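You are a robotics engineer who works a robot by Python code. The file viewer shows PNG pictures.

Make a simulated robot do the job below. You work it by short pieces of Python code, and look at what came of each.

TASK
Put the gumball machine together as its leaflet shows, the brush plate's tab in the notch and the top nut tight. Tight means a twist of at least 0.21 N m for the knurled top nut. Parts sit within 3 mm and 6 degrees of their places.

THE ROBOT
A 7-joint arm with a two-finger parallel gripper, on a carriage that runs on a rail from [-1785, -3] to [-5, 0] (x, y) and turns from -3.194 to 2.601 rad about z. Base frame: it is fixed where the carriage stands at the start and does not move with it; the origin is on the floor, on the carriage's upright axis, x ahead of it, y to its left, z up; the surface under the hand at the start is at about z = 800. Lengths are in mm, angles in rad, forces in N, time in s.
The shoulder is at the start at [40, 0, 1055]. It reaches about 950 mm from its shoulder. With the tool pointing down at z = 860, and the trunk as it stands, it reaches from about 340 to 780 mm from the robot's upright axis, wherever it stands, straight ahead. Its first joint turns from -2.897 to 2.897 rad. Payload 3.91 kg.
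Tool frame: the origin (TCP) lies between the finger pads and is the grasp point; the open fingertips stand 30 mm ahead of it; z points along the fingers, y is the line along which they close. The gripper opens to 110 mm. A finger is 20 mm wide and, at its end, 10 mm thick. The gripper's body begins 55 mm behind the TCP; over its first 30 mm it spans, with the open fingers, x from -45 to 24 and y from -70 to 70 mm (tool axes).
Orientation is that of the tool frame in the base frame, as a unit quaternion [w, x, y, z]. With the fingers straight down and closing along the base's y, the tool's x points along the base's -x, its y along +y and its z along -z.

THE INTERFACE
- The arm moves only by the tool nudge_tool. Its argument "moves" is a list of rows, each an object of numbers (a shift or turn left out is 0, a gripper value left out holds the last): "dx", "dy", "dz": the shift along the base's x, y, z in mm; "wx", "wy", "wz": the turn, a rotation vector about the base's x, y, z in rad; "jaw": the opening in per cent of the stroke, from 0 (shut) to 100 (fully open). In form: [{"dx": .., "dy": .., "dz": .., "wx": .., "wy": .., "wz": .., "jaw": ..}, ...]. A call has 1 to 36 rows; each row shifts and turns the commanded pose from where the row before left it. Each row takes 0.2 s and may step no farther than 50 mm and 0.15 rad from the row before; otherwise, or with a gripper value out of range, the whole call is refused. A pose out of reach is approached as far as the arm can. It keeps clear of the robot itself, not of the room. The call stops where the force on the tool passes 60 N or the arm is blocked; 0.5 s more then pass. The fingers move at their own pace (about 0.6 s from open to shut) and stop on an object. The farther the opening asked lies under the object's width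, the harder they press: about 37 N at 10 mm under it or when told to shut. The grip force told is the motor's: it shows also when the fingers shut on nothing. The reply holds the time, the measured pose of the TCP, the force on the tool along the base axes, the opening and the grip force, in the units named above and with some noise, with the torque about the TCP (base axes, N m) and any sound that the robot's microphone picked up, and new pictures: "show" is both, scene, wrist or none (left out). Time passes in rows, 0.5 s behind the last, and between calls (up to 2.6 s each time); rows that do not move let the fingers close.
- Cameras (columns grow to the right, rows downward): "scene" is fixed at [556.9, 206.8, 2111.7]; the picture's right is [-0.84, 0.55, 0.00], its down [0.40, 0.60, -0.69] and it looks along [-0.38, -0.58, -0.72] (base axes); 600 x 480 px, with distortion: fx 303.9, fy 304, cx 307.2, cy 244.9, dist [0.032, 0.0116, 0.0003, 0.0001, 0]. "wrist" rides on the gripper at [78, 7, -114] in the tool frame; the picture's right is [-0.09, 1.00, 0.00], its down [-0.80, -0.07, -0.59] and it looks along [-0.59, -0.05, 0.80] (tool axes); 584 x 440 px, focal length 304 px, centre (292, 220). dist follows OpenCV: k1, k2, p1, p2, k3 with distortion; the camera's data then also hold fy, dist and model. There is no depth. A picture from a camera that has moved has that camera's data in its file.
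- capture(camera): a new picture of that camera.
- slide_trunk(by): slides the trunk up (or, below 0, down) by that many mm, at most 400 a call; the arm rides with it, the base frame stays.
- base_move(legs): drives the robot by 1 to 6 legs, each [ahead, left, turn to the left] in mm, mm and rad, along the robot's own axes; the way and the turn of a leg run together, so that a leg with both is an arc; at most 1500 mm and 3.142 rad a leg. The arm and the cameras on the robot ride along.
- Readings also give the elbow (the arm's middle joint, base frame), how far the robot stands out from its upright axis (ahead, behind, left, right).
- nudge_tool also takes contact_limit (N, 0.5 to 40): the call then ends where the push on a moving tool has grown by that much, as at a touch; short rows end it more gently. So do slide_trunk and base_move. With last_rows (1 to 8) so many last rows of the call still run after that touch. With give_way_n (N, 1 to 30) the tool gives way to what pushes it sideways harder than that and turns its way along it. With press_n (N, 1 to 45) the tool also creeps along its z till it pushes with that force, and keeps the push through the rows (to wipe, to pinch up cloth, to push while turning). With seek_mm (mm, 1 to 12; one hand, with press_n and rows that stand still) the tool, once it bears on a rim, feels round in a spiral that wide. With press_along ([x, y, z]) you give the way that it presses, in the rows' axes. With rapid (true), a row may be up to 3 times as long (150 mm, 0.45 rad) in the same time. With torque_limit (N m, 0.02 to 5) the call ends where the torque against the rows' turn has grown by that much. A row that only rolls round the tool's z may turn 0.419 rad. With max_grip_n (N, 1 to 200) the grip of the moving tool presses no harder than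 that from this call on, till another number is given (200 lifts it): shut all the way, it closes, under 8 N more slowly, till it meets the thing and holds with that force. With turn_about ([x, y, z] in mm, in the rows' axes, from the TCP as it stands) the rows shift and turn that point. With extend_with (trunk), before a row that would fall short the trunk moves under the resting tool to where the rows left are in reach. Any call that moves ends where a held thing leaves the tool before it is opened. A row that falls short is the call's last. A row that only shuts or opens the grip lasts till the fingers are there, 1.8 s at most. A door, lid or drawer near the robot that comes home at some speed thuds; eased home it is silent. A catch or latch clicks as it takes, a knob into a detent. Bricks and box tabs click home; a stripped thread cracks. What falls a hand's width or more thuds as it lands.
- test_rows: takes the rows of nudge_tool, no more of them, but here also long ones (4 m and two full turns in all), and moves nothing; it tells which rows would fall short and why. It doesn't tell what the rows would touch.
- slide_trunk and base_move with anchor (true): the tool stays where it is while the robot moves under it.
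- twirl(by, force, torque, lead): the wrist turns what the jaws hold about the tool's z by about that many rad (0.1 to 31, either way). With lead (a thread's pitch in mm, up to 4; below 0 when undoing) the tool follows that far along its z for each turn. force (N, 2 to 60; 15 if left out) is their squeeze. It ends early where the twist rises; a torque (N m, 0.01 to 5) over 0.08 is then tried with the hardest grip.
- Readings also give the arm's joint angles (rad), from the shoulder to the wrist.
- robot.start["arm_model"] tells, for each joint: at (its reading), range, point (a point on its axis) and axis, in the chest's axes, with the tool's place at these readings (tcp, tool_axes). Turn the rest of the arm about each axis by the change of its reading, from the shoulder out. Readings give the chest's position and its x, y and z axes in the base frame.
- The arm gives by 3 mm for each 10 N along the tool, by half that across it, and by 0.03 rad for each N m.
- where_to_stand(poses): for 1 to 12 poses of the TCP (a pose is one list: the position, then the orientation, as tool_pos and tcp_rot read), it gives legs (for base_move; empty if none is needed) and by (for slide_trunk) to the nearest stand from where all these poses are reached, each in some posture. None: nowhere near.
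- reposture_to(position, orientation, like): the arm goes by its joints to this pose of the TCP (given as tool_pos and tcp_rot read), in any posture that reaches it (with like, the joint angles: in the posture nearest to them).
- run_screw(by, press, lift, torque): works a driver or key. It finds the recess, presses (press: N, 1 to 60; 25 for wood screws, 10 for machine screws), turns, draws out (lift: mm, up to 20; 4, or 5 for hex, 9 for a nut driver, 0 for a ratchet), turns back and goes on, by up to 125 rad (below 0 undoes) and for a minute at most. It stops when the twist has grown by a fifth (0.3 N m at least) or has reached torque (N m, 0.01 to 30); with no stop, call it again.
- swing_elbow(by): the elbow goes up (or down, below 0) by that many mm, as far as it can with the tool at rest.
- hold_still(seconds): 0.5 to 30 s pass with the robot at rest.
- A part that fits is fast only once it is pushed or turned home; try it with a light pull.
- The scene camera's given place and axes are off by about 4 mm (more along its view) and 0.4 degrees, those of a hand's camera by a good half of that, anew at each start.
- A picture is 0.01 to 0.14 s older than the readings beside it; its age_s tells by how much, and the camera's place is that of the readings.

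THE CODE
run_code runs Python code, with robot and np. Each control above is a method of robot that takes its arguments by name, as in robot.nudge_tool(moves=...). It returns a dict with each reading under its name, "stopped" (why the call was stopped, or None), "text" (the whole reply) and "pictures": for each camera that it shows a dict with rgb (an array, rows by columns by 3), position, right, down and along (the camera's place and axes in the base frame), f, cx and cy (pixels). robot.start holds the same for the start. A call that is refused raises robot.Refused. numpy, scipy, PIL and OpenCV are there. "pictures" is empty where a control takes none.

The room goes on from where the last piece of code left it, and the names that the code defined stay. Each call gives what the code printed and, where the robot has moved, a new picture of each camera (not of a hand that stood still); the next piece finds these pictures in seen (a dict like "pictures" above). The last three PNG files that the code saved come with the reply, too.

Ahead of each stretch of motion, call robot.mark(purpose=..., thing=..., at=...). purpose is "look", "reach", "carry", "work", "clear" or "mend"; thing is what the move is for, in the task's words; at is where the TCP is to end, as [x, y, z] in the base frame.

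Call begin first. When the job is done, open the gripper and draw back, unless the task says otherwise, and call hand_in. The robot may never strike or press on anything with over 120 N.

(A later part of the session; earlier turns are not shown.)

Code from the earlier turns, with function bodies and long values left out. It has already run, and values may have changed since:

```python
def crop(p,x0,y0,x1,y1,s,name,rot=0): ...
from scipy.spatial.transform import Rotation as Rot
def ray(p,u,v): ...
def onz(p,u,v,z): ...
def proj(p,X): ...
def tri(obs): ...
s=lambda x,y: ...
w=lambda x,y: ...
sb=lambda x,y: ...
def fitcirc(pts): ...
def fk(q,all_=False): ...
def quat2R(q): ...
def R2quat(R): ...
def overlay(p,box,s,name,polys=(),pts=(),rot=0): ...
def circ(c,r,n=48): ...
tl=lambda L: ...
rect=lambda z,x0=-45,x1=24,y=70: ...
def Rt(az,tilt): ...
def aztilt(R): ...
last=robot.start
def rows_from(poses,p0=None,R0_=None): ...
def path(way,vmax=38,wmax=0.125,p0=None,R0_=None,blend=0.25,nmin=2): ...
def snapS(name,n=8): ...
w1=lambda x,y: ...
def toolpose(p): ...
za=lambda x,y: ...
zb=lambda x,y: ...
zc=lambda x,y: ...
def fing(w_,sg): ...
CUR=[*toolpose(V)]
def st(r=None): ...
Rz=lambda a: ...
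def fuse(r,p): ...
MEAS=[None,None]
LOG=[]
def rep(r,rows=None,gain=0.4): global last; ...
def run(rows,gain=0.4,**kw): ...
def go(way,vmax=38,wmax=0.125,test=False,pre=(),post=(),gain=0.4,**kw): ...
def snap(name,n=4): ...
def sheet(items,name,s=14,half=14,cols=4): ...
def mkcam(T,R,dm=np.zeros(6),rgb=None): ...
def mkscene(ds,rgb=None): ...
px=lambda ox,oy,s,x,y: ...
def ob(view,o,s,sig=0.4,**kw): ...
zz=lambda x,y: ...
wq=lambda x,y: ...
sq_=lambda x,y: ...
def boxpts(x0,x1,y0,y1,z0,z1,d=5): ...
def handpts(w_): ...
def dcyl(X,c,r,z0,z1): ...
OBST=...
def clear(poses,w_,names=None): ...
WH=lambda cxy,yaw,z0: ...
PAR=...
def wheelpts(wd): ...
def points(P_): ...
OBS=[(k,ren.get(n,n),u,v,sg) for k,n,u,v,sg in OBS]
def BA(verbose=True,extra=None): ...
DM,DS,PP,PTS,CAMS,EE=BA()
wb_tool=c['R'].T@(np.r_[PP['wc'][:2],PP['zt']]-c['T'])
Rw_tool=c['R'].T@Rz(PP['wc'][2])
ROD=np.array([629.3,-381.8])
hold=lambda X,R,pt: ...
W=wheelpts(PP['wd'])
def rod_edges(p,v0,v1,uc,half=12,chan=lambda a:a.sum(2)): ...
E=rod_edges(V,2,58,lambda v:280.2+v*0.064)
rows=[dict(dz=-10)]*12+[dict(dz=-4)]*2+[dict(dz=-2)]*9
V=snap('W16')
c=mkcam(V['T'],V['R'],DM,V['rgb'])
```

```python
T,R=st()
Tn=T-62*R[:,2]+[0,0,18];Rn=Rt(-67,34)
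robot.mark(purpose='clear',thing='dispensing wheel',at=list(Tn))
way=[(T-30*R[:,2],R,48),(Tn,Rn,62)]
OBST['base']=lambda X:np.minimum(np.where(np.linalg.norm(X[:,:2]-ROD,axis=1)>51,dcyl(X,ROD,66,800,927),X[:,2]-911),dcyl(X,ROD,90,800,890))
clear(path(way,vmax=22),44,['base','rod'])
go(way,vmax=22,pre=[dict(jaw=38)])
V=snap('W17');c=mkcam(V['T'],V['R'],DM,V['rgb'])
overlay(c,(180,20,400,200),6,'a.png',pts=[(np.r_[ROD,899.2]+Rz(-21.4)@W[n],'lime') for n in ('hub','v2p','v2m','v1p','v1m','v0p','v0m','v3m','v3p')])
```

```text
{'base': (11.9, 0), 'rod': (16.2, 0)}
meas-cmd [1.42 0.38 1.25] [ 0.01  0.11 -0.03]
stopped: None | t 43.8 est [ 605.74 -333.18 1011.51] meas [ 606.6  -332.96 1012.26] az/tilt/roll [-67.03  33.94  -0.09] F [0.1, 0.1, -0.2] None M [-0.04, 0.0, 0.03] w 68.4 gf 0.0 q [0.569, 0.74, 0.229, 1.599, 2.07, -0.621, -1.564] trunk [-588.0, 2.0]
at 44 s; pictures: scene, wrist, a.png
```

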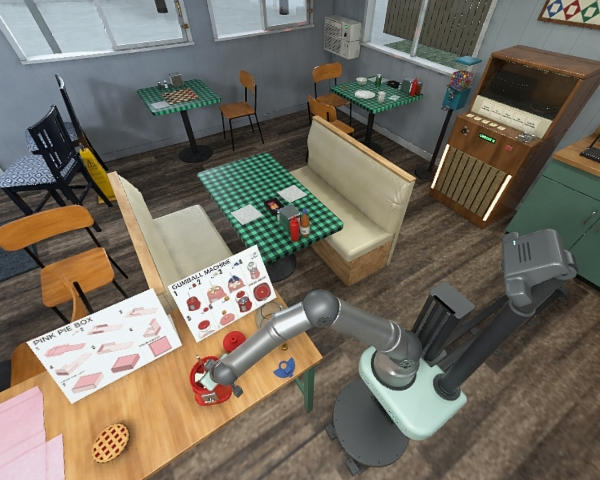

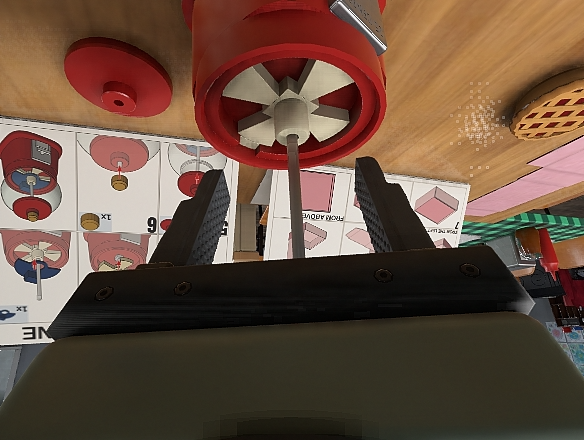

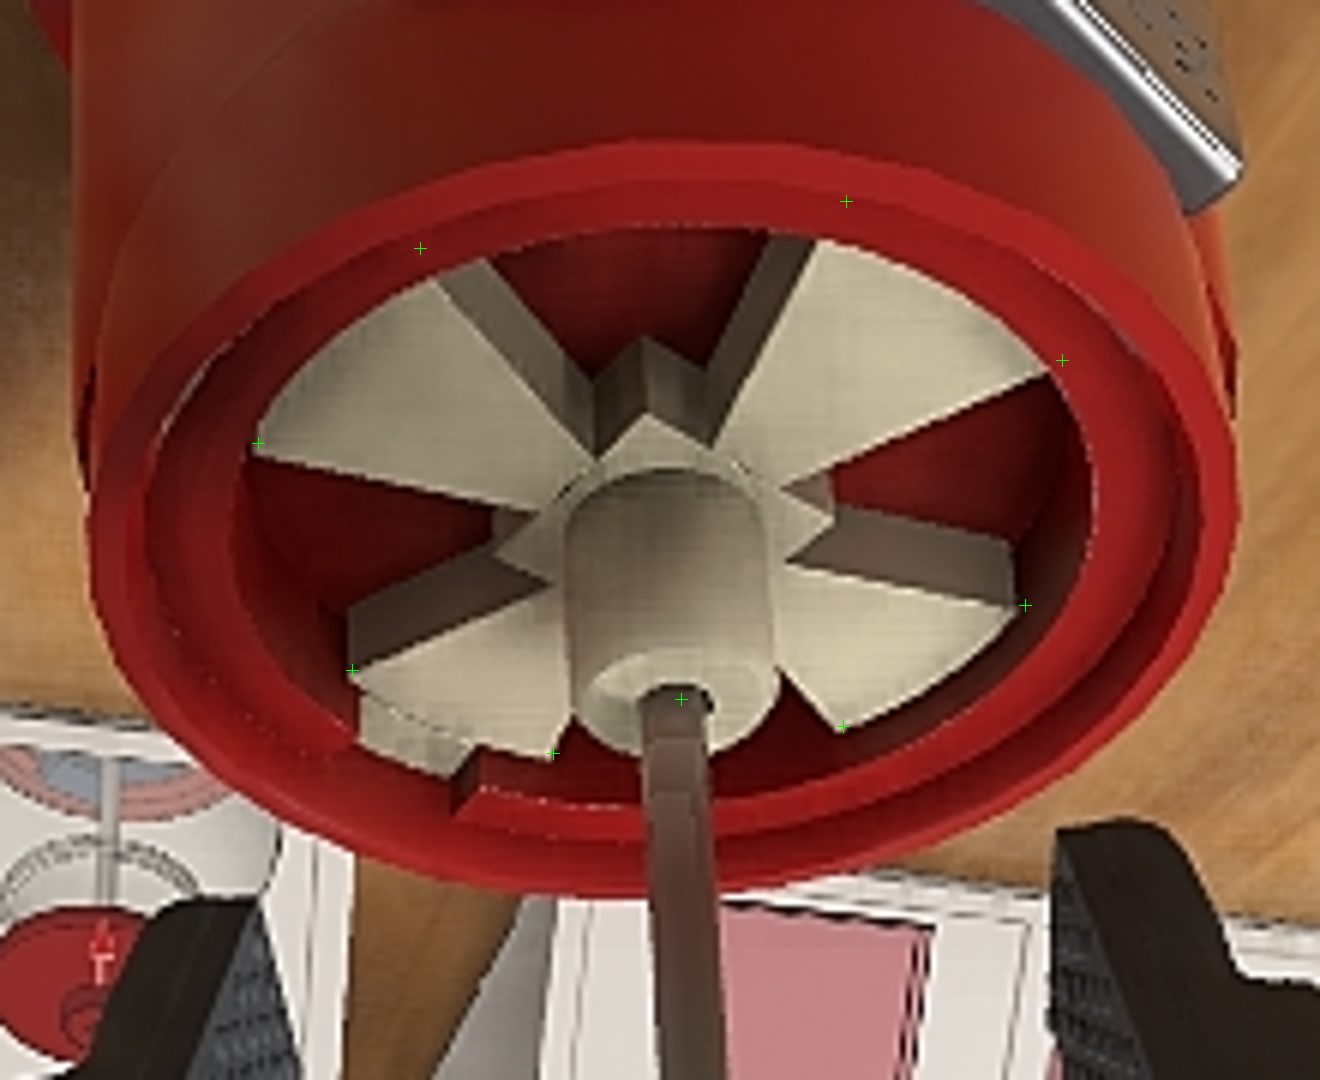

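```python
_points=points
def points(P_):
    pts=_points(P_);W=wheelpts(P_['wd']);b=P_['b1'];R=Rz(P_['wdy'][0])
    for n,X in W.items(): pts['d_'+n]=np.array([b[0],b[1],P_['wdy'][1]])+R@X
    return pts
PAR['wdy']=[-21.4,899.2]
ob('W17',(180,20),6,d_v3m=(348,678),d_v3p=(549,760),d_v0m=(840,733),d_v0p=(1015,610),d_u0p=(1008,540),d_u3m=(348,607),d_s1=(647,412),d_s0=(833,520),d_s2=(497,555),d_hub=(676,703))
ob('W17',(0,0),1,sig=0.6,lid=(119.5,103.5))
ob('W14',(270,76),24,top1=(400,565))
DM,DS,PP,PTS,CAMS,EE=BA()
ROD=PP['b1'][:2].copy();c=CAMS['W17'];zz=lambda x,y:(c,*px(180,20,6,x,y))
def pol(X): 
    X=np.atleast_2d(X);d=X[:,:2]-ROD;return np.c_[np.linalg.norm(d,axis=1),np.degrees(np.arctan2(d[:,1],d[:,0]))]
for z in (917,919,921): print(z,'well',fitcirc([onz(*zz(*q),z) for q in [(680,226),(1096,500),(620,808),(228,520),(400,305),(950,290),(930,730),(290,690)]]),pol([onz(*zz(*q),z) for q in [(482,787),(452,815),(358,745)]]).ravel())
for z in (910,911,912): print(z,pol([onz(*zz(*q),z) for q in [(478,745),(450,777)]]).ravel())
for z in (924,926,928): print(z,'rim',fitcirc([onz(*zz(*q),z) for q in [(680,140),(1240,500),(620,897),(90,560),(350,210),(1050,235),(1000,785),(250,805)]]),'in',fitcirc([onz(*zz(*q),z) for q in [(680,182),(1200,500),(620,868),(130,540),(370,245),(1020,268),(980,760)]]))
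def longrows(poses):
    return rows_from(poses)
def test(poses): print(robot.test_rows(moves=rows_from(poses))['text'])
Rq=Rt(-82.5,18);Gq=np.array([348.8,-261.8,814.5]);Tq=Gq-25*Rq[:,2]
pb_tool=Rq.T@(np.array([353,-294,799.4])-Tq)
seq=[([350,-228,945],Rq),(Tq,Rq),hold([360,-296,900],Rq,pb_tool),hold([460,-330,1040],Rt(-20,18),pb_tool),hold([560,-370,1105],Rt(30,18),pb_tool),hold([*ROD,1100],Rt(45,18),pb_tool),hold([*ROD,1000],Rt(68.6,18),pb_tool),hold([*ROD,910],Rt(68.6,18),pb_tool)]
test(seq)
```

```text
chi2 91.2058458390643 168
dm [ 2.03  1.8  -0.42] [-0.14 -0.2   0.24] [0.36 0.38 0.48]
ds [ 0.92 -0.02  1.9 ] [ 0.12 -0.02  0.06]
b0 [ 646.32 -420.07    0.12] [0.53 0.45 0.66]
b1 [ 628.24 -381.81  -21.23] [0.48 0.52 0.93]
bd [   7.68  908.78 1080.84] [0.07 0.67 0.48]
wd [49.76 19.76 11.24 35.43 20.75] [0.15 0.05 0.1  0.19 0.12]
wa [ 482.08 -370.49   -2.77] [0.58 0.48 0.2 ]
wb [ 425.22 -380.19    8.31] [0.62 0.55 0.15]
wc [ 425.47 -381.16    8.11] [0.75 0.7  0.19]
zt [799.8] [0.52]
lid [ 485.89 -510.53  830.71] [0.58 0.69 0.85]
ring [ 352.38 -293.7   801.65] [1.4  0.88 2.84]
wdy [-21.2  899.67] [0.25 0.73]
bad []
917 well (array([ 627.79, -382.45]), np.float64(51.34), 0.57) [  51.45 -102.63   60.19 -103.28   53.4  -124.3 ]
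919 well (array([ 626.9 , -380.08]), np.float64(50.64), 0.56) [  48.66 -104.26   57.29 -104.7    51.27 -126.61]
921 well (array([ 626.02, -377.71]), np.float64(49.93), 0.56) [  45.91 -106.09   54.43 -106.26   49.22 -129.12]
910 [  51.59 -103.12   60.99 -103.15]
911 [  50.26 -103.89   59.59 -103.8 ]
912 [  48.93 -104.7    58.21 -104.47]
924 rim (array([ 626.22, -381.49]), np.float64(65.43), 1.55) in (array([ 625.87, -378.89]), np.float64(59.35), 1.71)
926 rim (array([ 625.31, -379.02]), np.float64(64.49), 1.52) in (array([ 624.96, -376.46]), np.float64(58.5), 1.68)
928 rim (array([ 624.4 , -376.55]), np.float64(63.55), 1.5) in (array([ 624.06, -374.02]), np.float64(57.64), 1.66)
would fall short: row 5, 6, 7, 8 (row 5: joint 7 at its end (1 is at the shoulder); short by 78.0 mm and 0.471 rad; another posture of the arm reaches the last pose; with extend_with the robot looks for a place from which the rows are in reach)
at 44 s; pictures: scene, wrist
```

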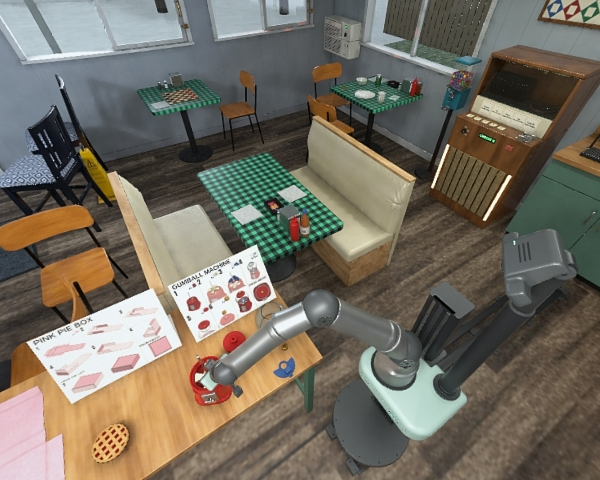

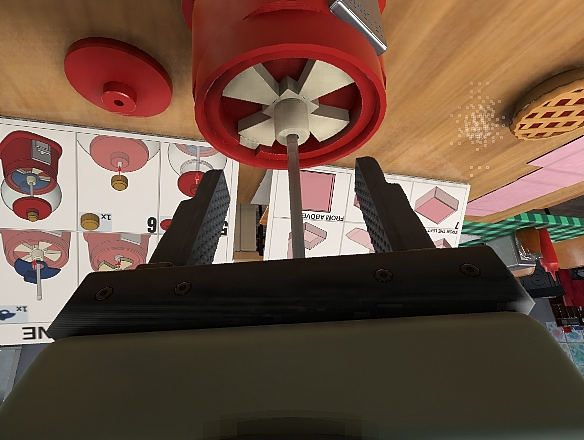

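```python
CH=np.array([0,0,1143.5])
def fkb(q): 
    p,R=fk(q);return p+CH,R
def jac(q):
    p,R=fkb(q);J=np.zeros((6,7))
    for i in range(7):
        dq=np.array(q,float);dq[i]+=1e-5;p2,R2=fkb(dq);J[:3,i]=(p2-p)/1e-5/300;J[3:,i]=Rot.from_matrix(R2@R.T).as_rotvec()/1e-5
    return J
def track(q,poses,sub=3,show=3):
    q=np.array(q,float);out=[]
    for k,ps in enumerate(poses):
        for it in range(sub*3):
            p,R=fkb(q);e=np.r_[(ps[0]-p)/300,Rot.from_matrix(ps[1]@R.T).as_rotvec()]
            if it<sub*2: e=e/(sub*2-it)
            J=jac(q);q=q+J.T@np.linalg.solve(J@J.T+1e-4*np.eye(6),e)
        out.append(q.copy())
        if show and (k%show==0 or k==len(poses)-1): print(k,ps[0],np.array(aztilt(ps[1])[:2]),q)
    return np.array(out)
qn=np.array(last['joint angles'])
Q=track(qn,path(seq[:2]),show=4)
cands={'A':[hold([356,-296,850],Rt(-70,18),pb_tool),hold([400,-290,900],Rt(-25,18),pb_tool),hold([480,-320,1040],Rt(-10,18),pb_tool)],
'B':[hold([356,-296,850],Rt(-65,18),pb_tool),hold([380,-280,880],Rt(-10,18),pb_tool),hold([480,-320,1040],Rt(10,18),pb_tool)],
'C':[hold([356,-296,850],Rt(-70,18),pb_tool),hold([410,-300,920],Rt(-35,18),pb_tool),hold([500,-340,1060],Rt(-25,18),pb_tool)]}
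for n,wy in cands.items():
    print(n);test(seq[:2]+wy+seq[4:])
    track(Q[-1],path(wy+seq[4:],p0=Tq,R0_=Rq),show=3)
```

```text
0 [ 593.7  -328.23 1008.38] [-67.74  33.23] [ 0.57  0.72  0.22  1.64  2.07 -0.61 -1.54]
4 [ 462.88 -274.43  974.36] [-75.67  25.05] [ 0.59  0.54  0.17  2.07  2.05 -0.47 -1.3 ]
8 [ 349.45 -234.56  918.21] [-82.5  18. ] [ 0.49  0.53 -0.03  2.37  1.78 -0.24 -0.88]
11 [ 347.79 -254.14  838.28] [-82.5  18. ] [ 0.61  0.77  0.04  2.3   1.1  -0.3  -0.25]
A
every row is in reach
0 [ 346.67 -254.97  848.59] [-79.95  18.  ] [ 0.61  0.74  0.03  2.32  1.08 -0.28 -0.28]
3 [ 347.22 -261.63  900.45] [-59.58  18.  ] [ 0.65  0.58  0.    2.37  0.89 -0.16 -0.5 ]
6 [ 357.55 -268.79  924.71] [-37.75  18.  ] [ 0.8   0.51  0.1   2.36  0.62 -0.05 -0.69]
9 [ 386.07 -284.68  979.84] [-20.61  18.  ] [ 0.8   0.42  0.06  2.24  0.44  0.21 -0.8 ]
12 [ 440.12 -312.82 1078.33] [-10.06  18.  ] [ 0.73  0.34 -0.    1.97  0.3   0.58 -0.79]
15 [ 486.41 -354.81 1114.15] [11.71 18.  ] [ 0.83  0.47  0.09  1.65  0.29  0.86 -1.13]
18 [ 542.76 -394.81 1142.7 ] [33.54 18.  ] [ 0.86  0.69  0.16  1.21  0.22  1.18 -1.39]
21 [ 605.83 -414.17 1094.95] [55.37 18.  ] [ 0.8   1.03  0.22  0.7   0.13  1.44 -1.66]
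24 [ 613.54 -419.22  993.27] [68.6 18. ] [ 0.78  1.23  0.23  0.58  0.08  1.43 -1.9 ]
26 [ 613.54 -419.22  948.88] [68.6 18. ] [ 0.78  1.28  0.23  0.6   0.08  1.37 -1.92]
B
every row is in reach
0 [ 346.54 -254.92  845.53] [-79.99  18.  ] [ 0.61  0.75  0.04  2.31  1.07 -0.29 -0.27]
3 [ 339.17 -260.79  891.64] [-59.93  18.  ] [ 0.71  0.6   0.06  2.39  0.82 -0.2  -0.45]
6 [ 339.71 -266.04  903.37] [-38.44  18.  ] [ 0.91  0.57  0.19  2.4   0.5  -0.15 -0.6 ]
9 [ 340.25 -271.29  915.09] [-16.94  18.  ] [ 1.11  0.56  0.33  2.37  0.24 -0.03 -0.8 ]
12 [ 379.76 -294.21  981.83] [-2.13 18.  ] [ 1.17  0.47  0.41  2.2   0.13  0.29 -0.9 ]
15 [ 437.87 -325.57 1074.81] [ 9.49 18.  ] [ 1.17  0.43  0.47  1.9   0.09  0.66 -0.99]
18 [ 514.91 -382.43 1136.01] [27.58 18.  ] [ 1.11  0.64  0.52  1.39 -0.01  1.05 -1.17]
21 [ 601.93 -411.61 1123.35] [48.66 18.  ] [ 0.91  1.    0.54  0.76 -0.13  1.42 -1.44]
24 [ 613.54 -419.22 1030.61] [68.6 18. ] [ 0.85  1.24  0.55  0.53 -0.22  1.51 -1.8 ]
27 [ 613.54 -419.22  948.88] [68.6 18. ] [ 0.86  1.32  0.54  0.6  -0.23  1.37 -1.83]
C
every row is in reach
0 [ 346.68 -254.97  848.53] [-79.97  18.  ] [ 0.61  0.74  0.03  2.32  1.08 -0.28 -0.28]
3 [ 352.52 -263.71  909.45] [-59.71  18.  ] [ 0.57  0.56 -0.07  2.36  0.95 -0.11 -0.54]
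6 [ 374.1  -275.3   952.86] [-38.01  18.  ] [ 0.59  0.46 -0.12  2.31  0.75  0.09 -0.76]
9 [ 427.3  -303.65 1040.15] [-29.19  18.  ] [ 0.34  0.38 -0.4   2.08  0.5   0.44 -0.62]
12 [ 472.76 -332.97 1105.58] [-16.81  18.  ] [ 0.39  0.4  -0.39  1.83  0.44  0.7  -0.74]
15 [ 497.06 -359.44 1123.34] [ 4.9 18. ] [ 0.55  0.48 -0.27  1.62  0.47  0.89 -1.13]
18 [ 521.36 -385.92 1141.09] [26.6 18. ] [ 0.66  0.6  -0.18  1.36  0.45  1.13 -1.45]
21 [ 601.72 -411.47 1124.88] [48.3 18. ] [ 0.69  0.95 -0.1   0.76  0.4   1.45 -1.64]
24 [ 613.54 -419.22 1031.41] [68.6 18. ] [ 0.7   1.2  -0.05  0.53  0.34  1.53 -1.96]
27 [ 613.54 -419.22  948.88] [68.6 18. ] [ 0.7   1.28 -0.05  0.6   0.35  1.38 -2.  ]
at 44 s; pictures: scene, wrist
```

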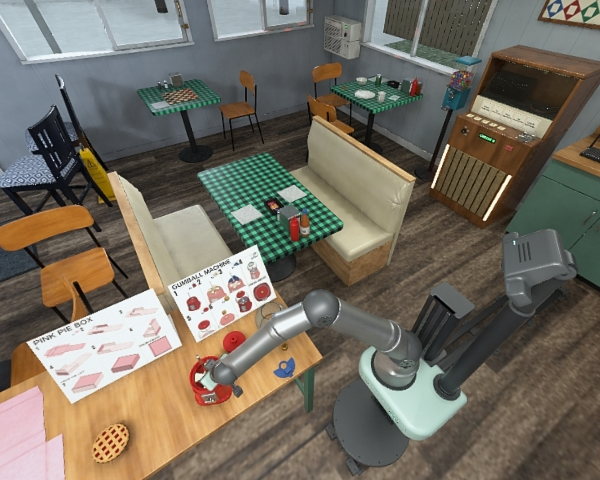

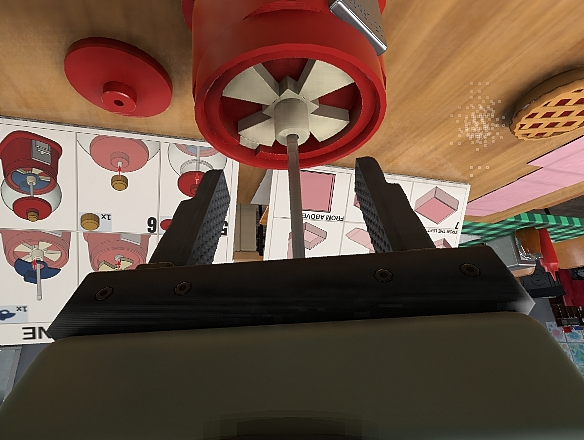

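```python
robot.mark(purpose='reach',thing='brush plate',at=list(Tq))
Tv=Tq-62*Rq[:,2]
way=[([430,-255,965],Rt(-78,23),60),(Tv,Rq,60)]
OBST.pop('hub');clear(path(way),66)
go(way,vmax=38)
V=snap('W18');c=mkcam(V['T'],V['R'],DM,V['rgb'])
overlay(c,(190,60,390,220),6.5,'a.png',pts=[(PTS['ring'],'lime')])
```

```text
{'globe': (150.3, 7), 'plate': (42.8, 9), 'nut': (102.7, 9), 'lid': (186.7, 2), 'base': (44.8, 1), 'rod': (39.7, 0), 'table': (65.6, 9)}
meas-cmd [ 0.46  1.02 -0.58] [-0.17 -0.09 -0.02]
stopped: None | t 46.2 est [ 345.48 -234.74  897.01] meas [ 345.75 -234.13  896.66] az/tilt/roll [-82.52  18.18   0.07] F [0.3, -0.4, -0.2] None M [0.01, 0.01, 0.03] w 66.4 gf 0.1 q [0.428, 0.59, -0.101, 2.377, 1.496, -0.195, -0.579] trunk [-588.0, 2.0]
at 46 s; pictures: scene, wrist, a.png
```

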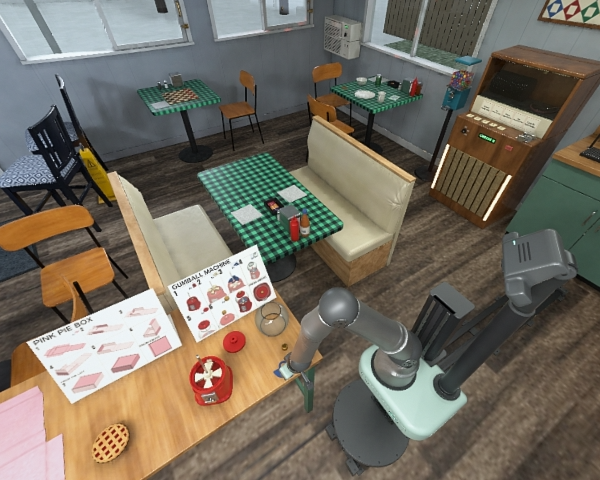

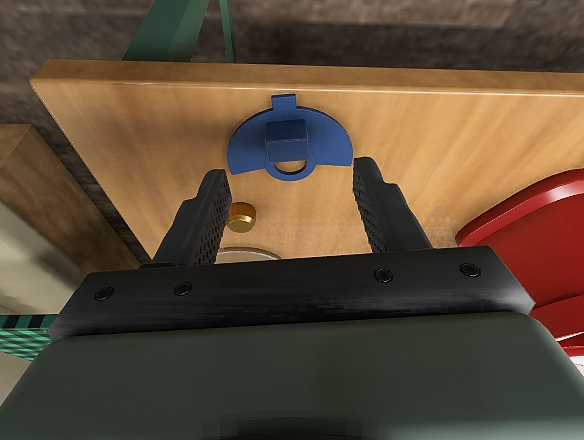

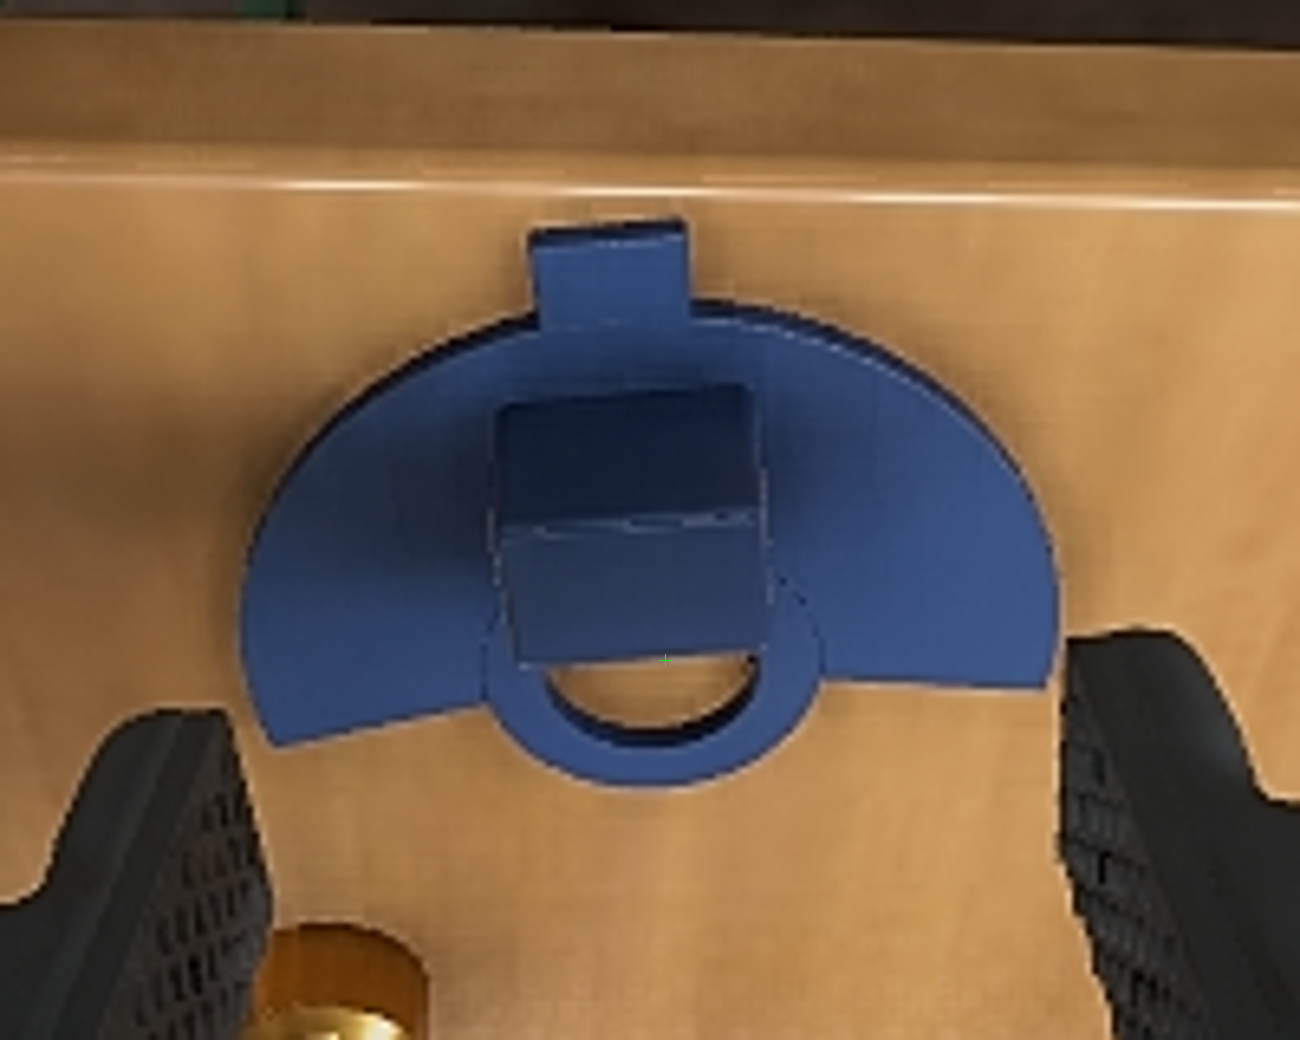

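```python
def platepts(pd):
    cx,cy,t,tw,tr,bw,b0,b1,bh=pd;o={'ring':np.array([0,0,t])}
    for s_,n in ((-1,'L'),(1,'R')):
        o['c'+n]=np.array([s_*cx,cy,t]);o['t'+n]=np.array([s_*tw,tr,t]);o['tb'+n]=np.array([s_*tw,tr,0])
        o['o'+n]=np.array([s_*bw,b1,bh]);o['i'+n]=np.array([s_*bw,b0,bh]);o['ob'+n]=np.array([s_*bw,b1,t]);o['ib'+n]=np.array([s_*bw,b0,t])
    return o
_points2=points
def points(P_):
    pts=_points2(P_);Wp=platepts(P_['pd'])
    for j in [k for k in P_ if k in ('pa','pb')]:
        b=P_[j];R=Rz(b[2])
        for n,X in Wp.items(): pts[j+'_'+n]=np.array([b[0],b[1],P_['zt'][0]])+R@X
    return pts
PAR['pd']=[48.5,-7,3,7.5,58,14,23,41,22];PAR['pa']=[352.4,-293.7,7.5];PAR.pop('ring')
OBS=[(k,'pa_ring' if n=='ring' else n,u,v,sg) for k,n,u,v,sg in OBS]
ob('W18',(190,60),6.5,pa_cL=(275,748),pa_cR=(1047,688),pa_tL=(530,249),pa_tR=(688,237),pa_tbL=(529,231),pa_tbR=(686,219),pa_oL=(497,533),pa_oR=(765,515),pa_iL=(514,668),pa_iR=(769,648),pa_obL=(495,406),pa_obR=(752,385))
ob('W0',(265,105),7,sig=0.5,pa_cL=(562,131),pa_cR=(612,551),pa_tL=(908,262),pa_tR=(910,328),pa_oL=(850,290),pa_oR=(853,412),pa_iL=(757,303),pa_iR=(767,428),pa_obL=(828,252),pa_ibL=(737,263))
DM,DS,PP,PTS,CAMS,EE=BA()
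c=CAMS['W18'];zz=lambda x,y:(c,*px(190,60,6.5,x,y));zt=PP['zt'][0]+PP['pd'][2]
print('hole',fitcirc([onz(*zz(*q),zt) for q in [(543,672),(580,728),(655,748),(725,722),(763,660)]]),'ring',fitcirc([onz(*zz(*q),zt) for q in [(484,660),(530,752),(655,787),(780,742),(826,655)]]),'outer',fitcirc([onz(*zz(*q),zt) for q in [(275,748),(240,630),(350,425),(780,330),(1000,470),(1060,610),(1047,688)]]))
crop(V,220,192,270,242,16,'a.png')
```

```text
chi2 114.62427880154094 203
dm [ 2.08  1.73 -0.58] [-0.16 -0.18  0.21] [0.35 0.37 0.46]
ds [ 0.82 -0.03  2.29] [0.13 0.04 0.17]
b0 [ 646.16 -419.96    0.16] [0.51 0.44 0.66]
b1 [ 628.12 -381.66  -21.2 ] [0.47 0.5  0.93]
bd [   7.68  908.72 1080.89] [0.07 0.66 0.48]
wd [49.73 19.76 11.22 35.4  20.74] [0.15 0.05 0.1  0.18 0.12]
wa [ 481.74 -370.41   -2.73] [0.51 0.44 0.2 ]
wb [ 425.01 -380.04    8.34] [0.61 0.54 0.15]
wc [ 425.27 -380.98    8.15] [0.74 0.69 0.18]
zt [799.99] [0.5]
lid [ 485.72 -510.49  830.74] [0.56 0.68 0.84]
wdy [-21.17 899.75] [0.25 0.73]
pd [48.65 -7.59  3.47  7.8  58.45 13.55 23.2  41.01 24.42] [0.26 0.66 0.39 0.13 0.63 0.11 0.63 0.61 0.45]
pa [ 351.44 -293.92    6.67] [0.47 0.73 0.2 ]
bad []
hole (array([ 351.25, -293.02]), np.float64(13.4), 0.22) ring (array([ 351.48, -293.1 ]), np.float64(20.88), 0.15) outer (array([ 351.23, -293.59]), np.float64(49.35), 0.32)
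at 46 s; pictures: a.png
```

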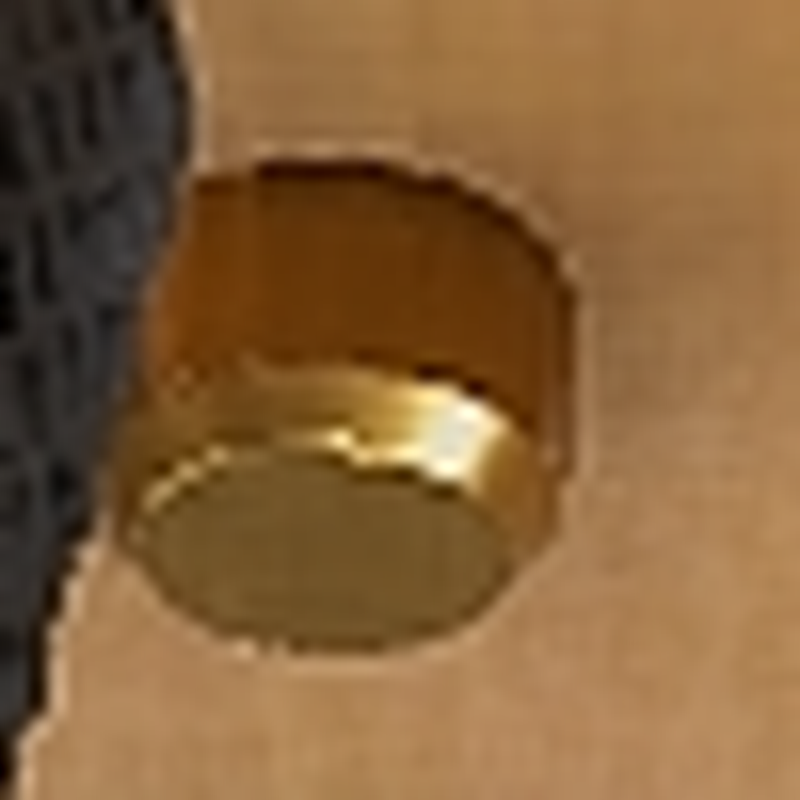

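```python
PAR['nut']=[307,-362,818]
ob('W18',(220,192),16,nut=(325,555));ob('W0',(265,105),7,nut=(296,195))
CUR[0]=0.5*(CUR[0]+CAMS['W18']['T'])
pc=np.array([351.35,-293.7,800]);Rq=Rt(-83.33,18);Gq=pc+Rz(6.67)@[0,32.1,16];Tq=Gq-25*Rq[:,2]
go([(Tq-20*Rq[:,2],Rq,42),(Tq,Rq,40)],vmax=18)
V=snap('W19');c=mkcam(V['T'],V['R'],DM,V['rgb'])
Wp=platepts(PP['pd'])
overlay(c,(190,100,390,260),6.5,'a.png',pts=[(PTS['pa_'+n],'lime') for n in Wp])
```

```text
meas-cmd [-0.08 -0.38  0.02] [ 0.06  0.05 -0.15]
stopped: None | t 47.7 est [ 346.69 -254.3   839.78] meas [ 346.64 -254.52  839.79] az/tilt/roll [-83.48  17.94  -0.04] F [-0.5, -0.4, 0.1] None M [0.0, 0.0, -0.01] w 44.4 gf 0.0 q [0.59, 0.77, 0.024, 2.299, 1.117, -0.288, -0.243] trunk [-588.0, 2.0]
at 48 s; pictures: scene, wrist, a.png
```

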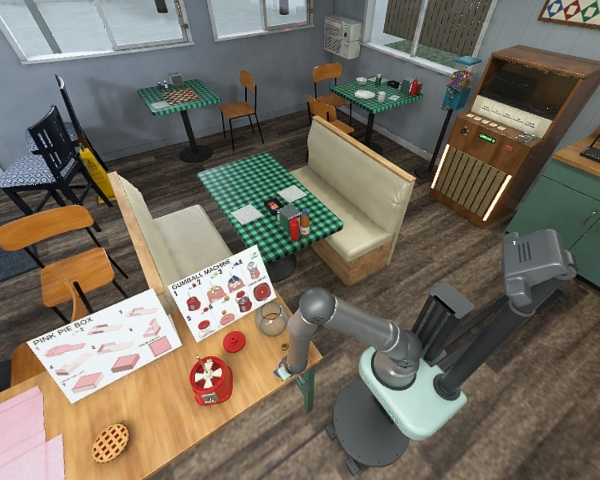

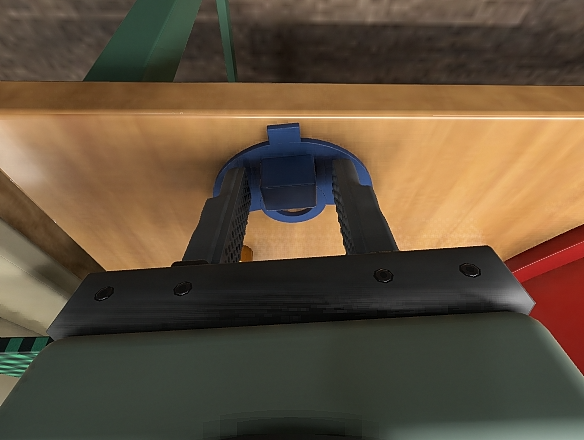

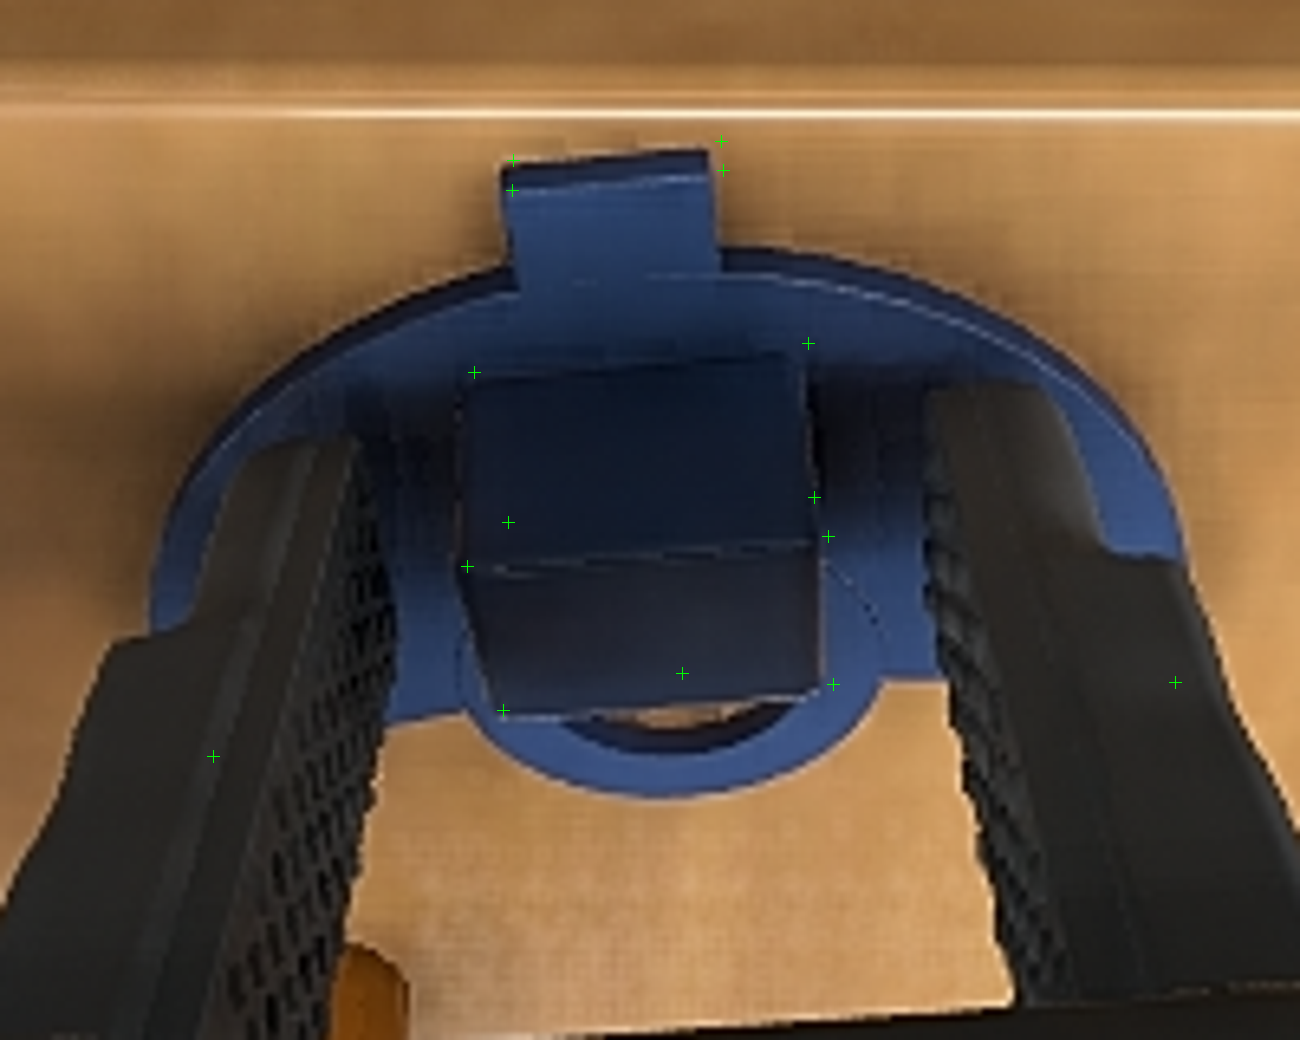

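```python
ob('W19',(190,100),6.5,pa_tL=(503,196),pa_tR=(711,177),pa_tbL=(501,166),pa_tbR=(709,148),pa_oL=(455,573),pa_oR=(818,543),pa_iL=(492,718),pa_iR=(823,692),pa_obL=(463,380),pa_obR=(798,351))
d=-0.5*Rq[:,1]
run([dict(dx=d[0],dy=d[1],dz=0,jaw=28),dict(jaw=12),dict()])
V=snap('W20');c=mkcam(V['T'],V['R'],DM,V['rgb'])
V2=dict(V);V2['rgb']=(255*(V['rgb']/255.)**0.6).astype(np.uint8)
crop(V2,210,110,380,240,7.5,'a.png')
```

```text
meas-cmd [ 0.57 -0.82 -0.57] [-0.03  0.03 -0.13]
stopped: None | t 48.9 est [ 346.42 -254.68  839.56] meas [ 346.77 -255.17  839.21] az/tilt/roll [-83.52  18.    -0.05] F [0.0, -0.2, -0.2] [0.05, -0.3, 0.15] M [-0.01, -0.01, -0.02] w 26.9 gf 36.8 q [0.59, 0.768, 0.023, 2.299, 1.117, -0.286, -0.244] trunk [-588.0, 2.0]
at 49 s; pictures: scene, wrist, a.png
```

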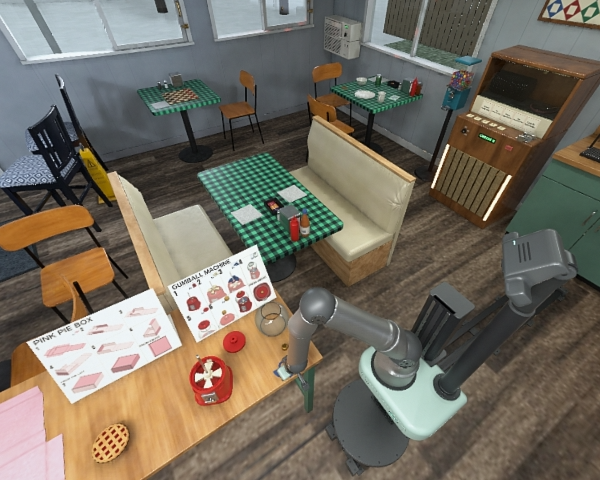

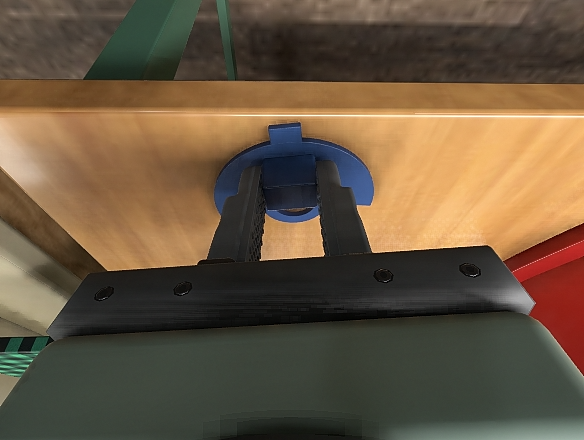

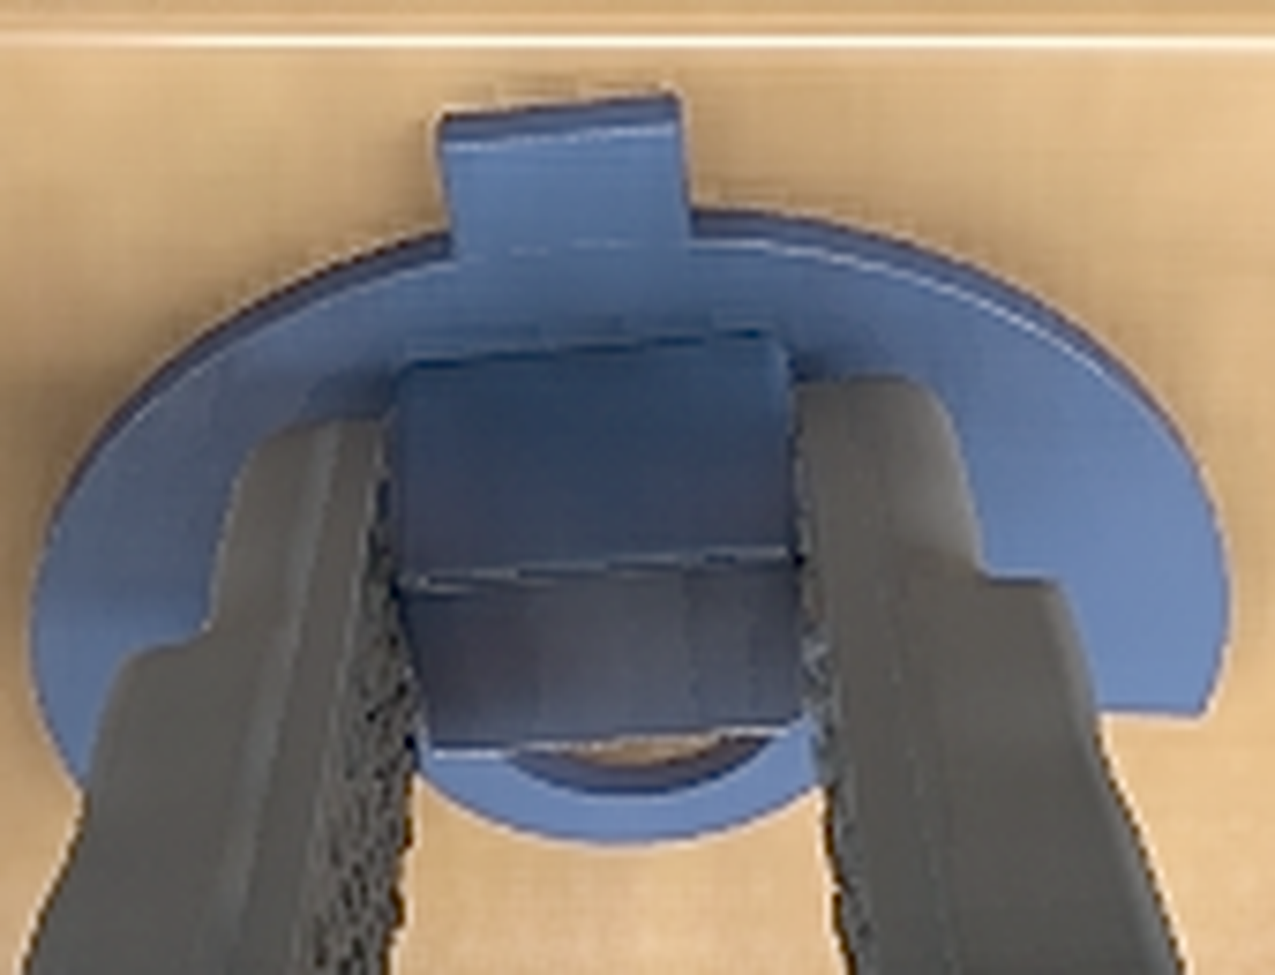

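```python
PAR['pb']=list(PAR['pa'])
ob('W20',(210,110),7.5,pb_tL=(440,152),pb_tR=(682,127),pb_tbL=(439,117),pb_tbR=(680,93),pb_cR=(1204,716),pb_iL=(428,757),pb_iR=(806,724),pb_obL=(393,365),pb_obR=(785,330))
DM,DS,PP,PTS,CAMS,EE=BA()
ROD=PP['b1'][:2].copy();ZTOP=PP['bd'][2]
c=CAMS['W20'];pb_tool=c['R'].T@(np.r_[PP['pb'][:2],PP['zt']]-c['T']);Rp_tool=c['R'].T@Rz(PP['pb'][2]);print(pb_tool,PP['pb'][2]-aztilt(c['R'])[0])
way=[hold([356,-296,850],Rt(-70,18),pb_tool),hold([400,-290,900],Rt(-25,18),pb_tool),hold([480,-320,1040],Rt(-8,18),pb_tool),hold([560,-365,1108],Rt(25,18),pb_tool),hold([*ROD,1102],Rt(44,18),pb_tool)]
down=[hold([*ROD,1065],Rt(48,18),pb_tool),hold([*ROD,990],Rt(68.8,18),pb_tool),hold([*ROD,910],Rt(68.8,18),pb_tool)]
clear(path(way),27,['globe','base','rod']);clear(path(down,p0=way[-1][0],R0_=way[-1][1]),27,['base','rod','lid'])
test(way+down)
go(way,test=True)
```

```text
chi2 126.1670536080958 239
dm [ 2.14  1.71 -0.68] [-0.17 -0.17  0.19] [0.34 0.37 0.45]
ds [0.81 0.01 2.42] [0.13 0.05 0.19]
b0 [ 646.07 -419.89    0.18] [0.51 0.43 0.65]
b1 [ 628.04 -381.58  -21.18] [0.47 0.5  0.93]
bd [   7.68  908.7  1080.92] [0.07 0.66 0.48]
wd [49.7  19.76 11.21 35.38 20.73] [0.14 0.05 0.1  0.18 0.12]
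wa [ 481.53 -370.37   -2.7 ] [0.48 0.43 0.2 ]
wb [ 424.88 -379.94    8.36] [0.6  0.54 0.15]
wc [ 425.13 -380.86    8.17] [0.73 0.68 0.18]
zt [800.13] [0.47]
lid [ 485.63 -510.48  830.76] [0.55 0.67 0.83]
wdy [-21.15 899.81] [0.24 0.72]
pd [48.61 -7.46  3.51  7.78 58.48 13.61 23.03 40.94 24.44] [0.23 0.64 0.18 0.07 0.61 0.07 0.61 0.6  0.26]
pa [ 351.13 -293.97    6.68] [0.38 0.71 0.17]
nut [ 306.31 -360.94  818.73] [0.52 0.69 0.74]
pb [ 351.33 -294.49    6.6 ] [0.62 0.94 0.24]
bad []
[-25.58   0.12  49.33] 90.1160015873913
{'globe': (125.0, 5), 'base': (160.8, 0), 'rod': (40.3, 20)}
{'base': (6.4, 7), 'rod': (9.8, 5), 'lid': (128.0, 7)}
every row is in reach
21 every row is in reach
at 49 s; pictures: scene, wrist
```

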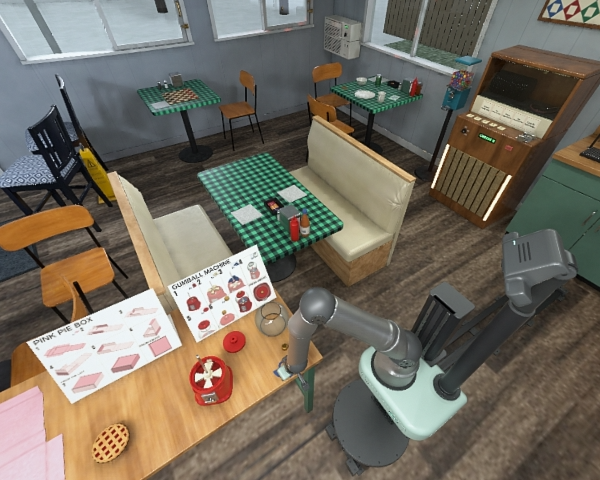

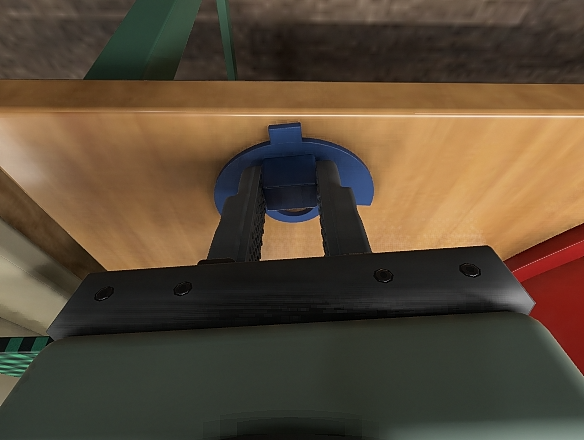

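```python
robot.mark(purpose='carry',thing='brush plate',at=list(down[-1][0]))
go(way,vmax=38,wmax=0.125)
V=snap('W21');c=mkcam(V['T'],V['R'],DM,V['rgb'])
Wp=platepts(PP['pd'])
overlay(c,(190,20,390,250),5,'a.png',pts=[(V['T']+V['R']@(pb_tool+Rp_tool@Wp[n]),'lime') for n in ('tL','tR','cR','ring')]+[([*ROD,ZTOP],'red')],polys=[(np.array([[*ROD,935],[*ROD,ZTOP]]),'red'),(circ([*ROD,935.2],11),'red')])
print(V['T']+V['R']@pb_tool)
```

```text
meas-cmd [-0.01  1.72 -0.25] [-0.06  0.28 -0.07]
stopped: None | t 53.7 est [ 599.65 -408.46 1140.91] meas [ 599.65 -407.43 1140.76] az/tilt/roll [43.93 17.76  0.16] F [-0.2, 0.6, 0.8] None M [-0.01, -0.02, 0.03] w 26.9 gf 37.5 q [0.808, 0.923, 0.232, 0.785, 0.124, 1.408, -1.456] trunk [-588.0, 2.0]
[ 627.87 -379.93 1101.58]
at 54 s; pictures: scene, wrist, a.png
```

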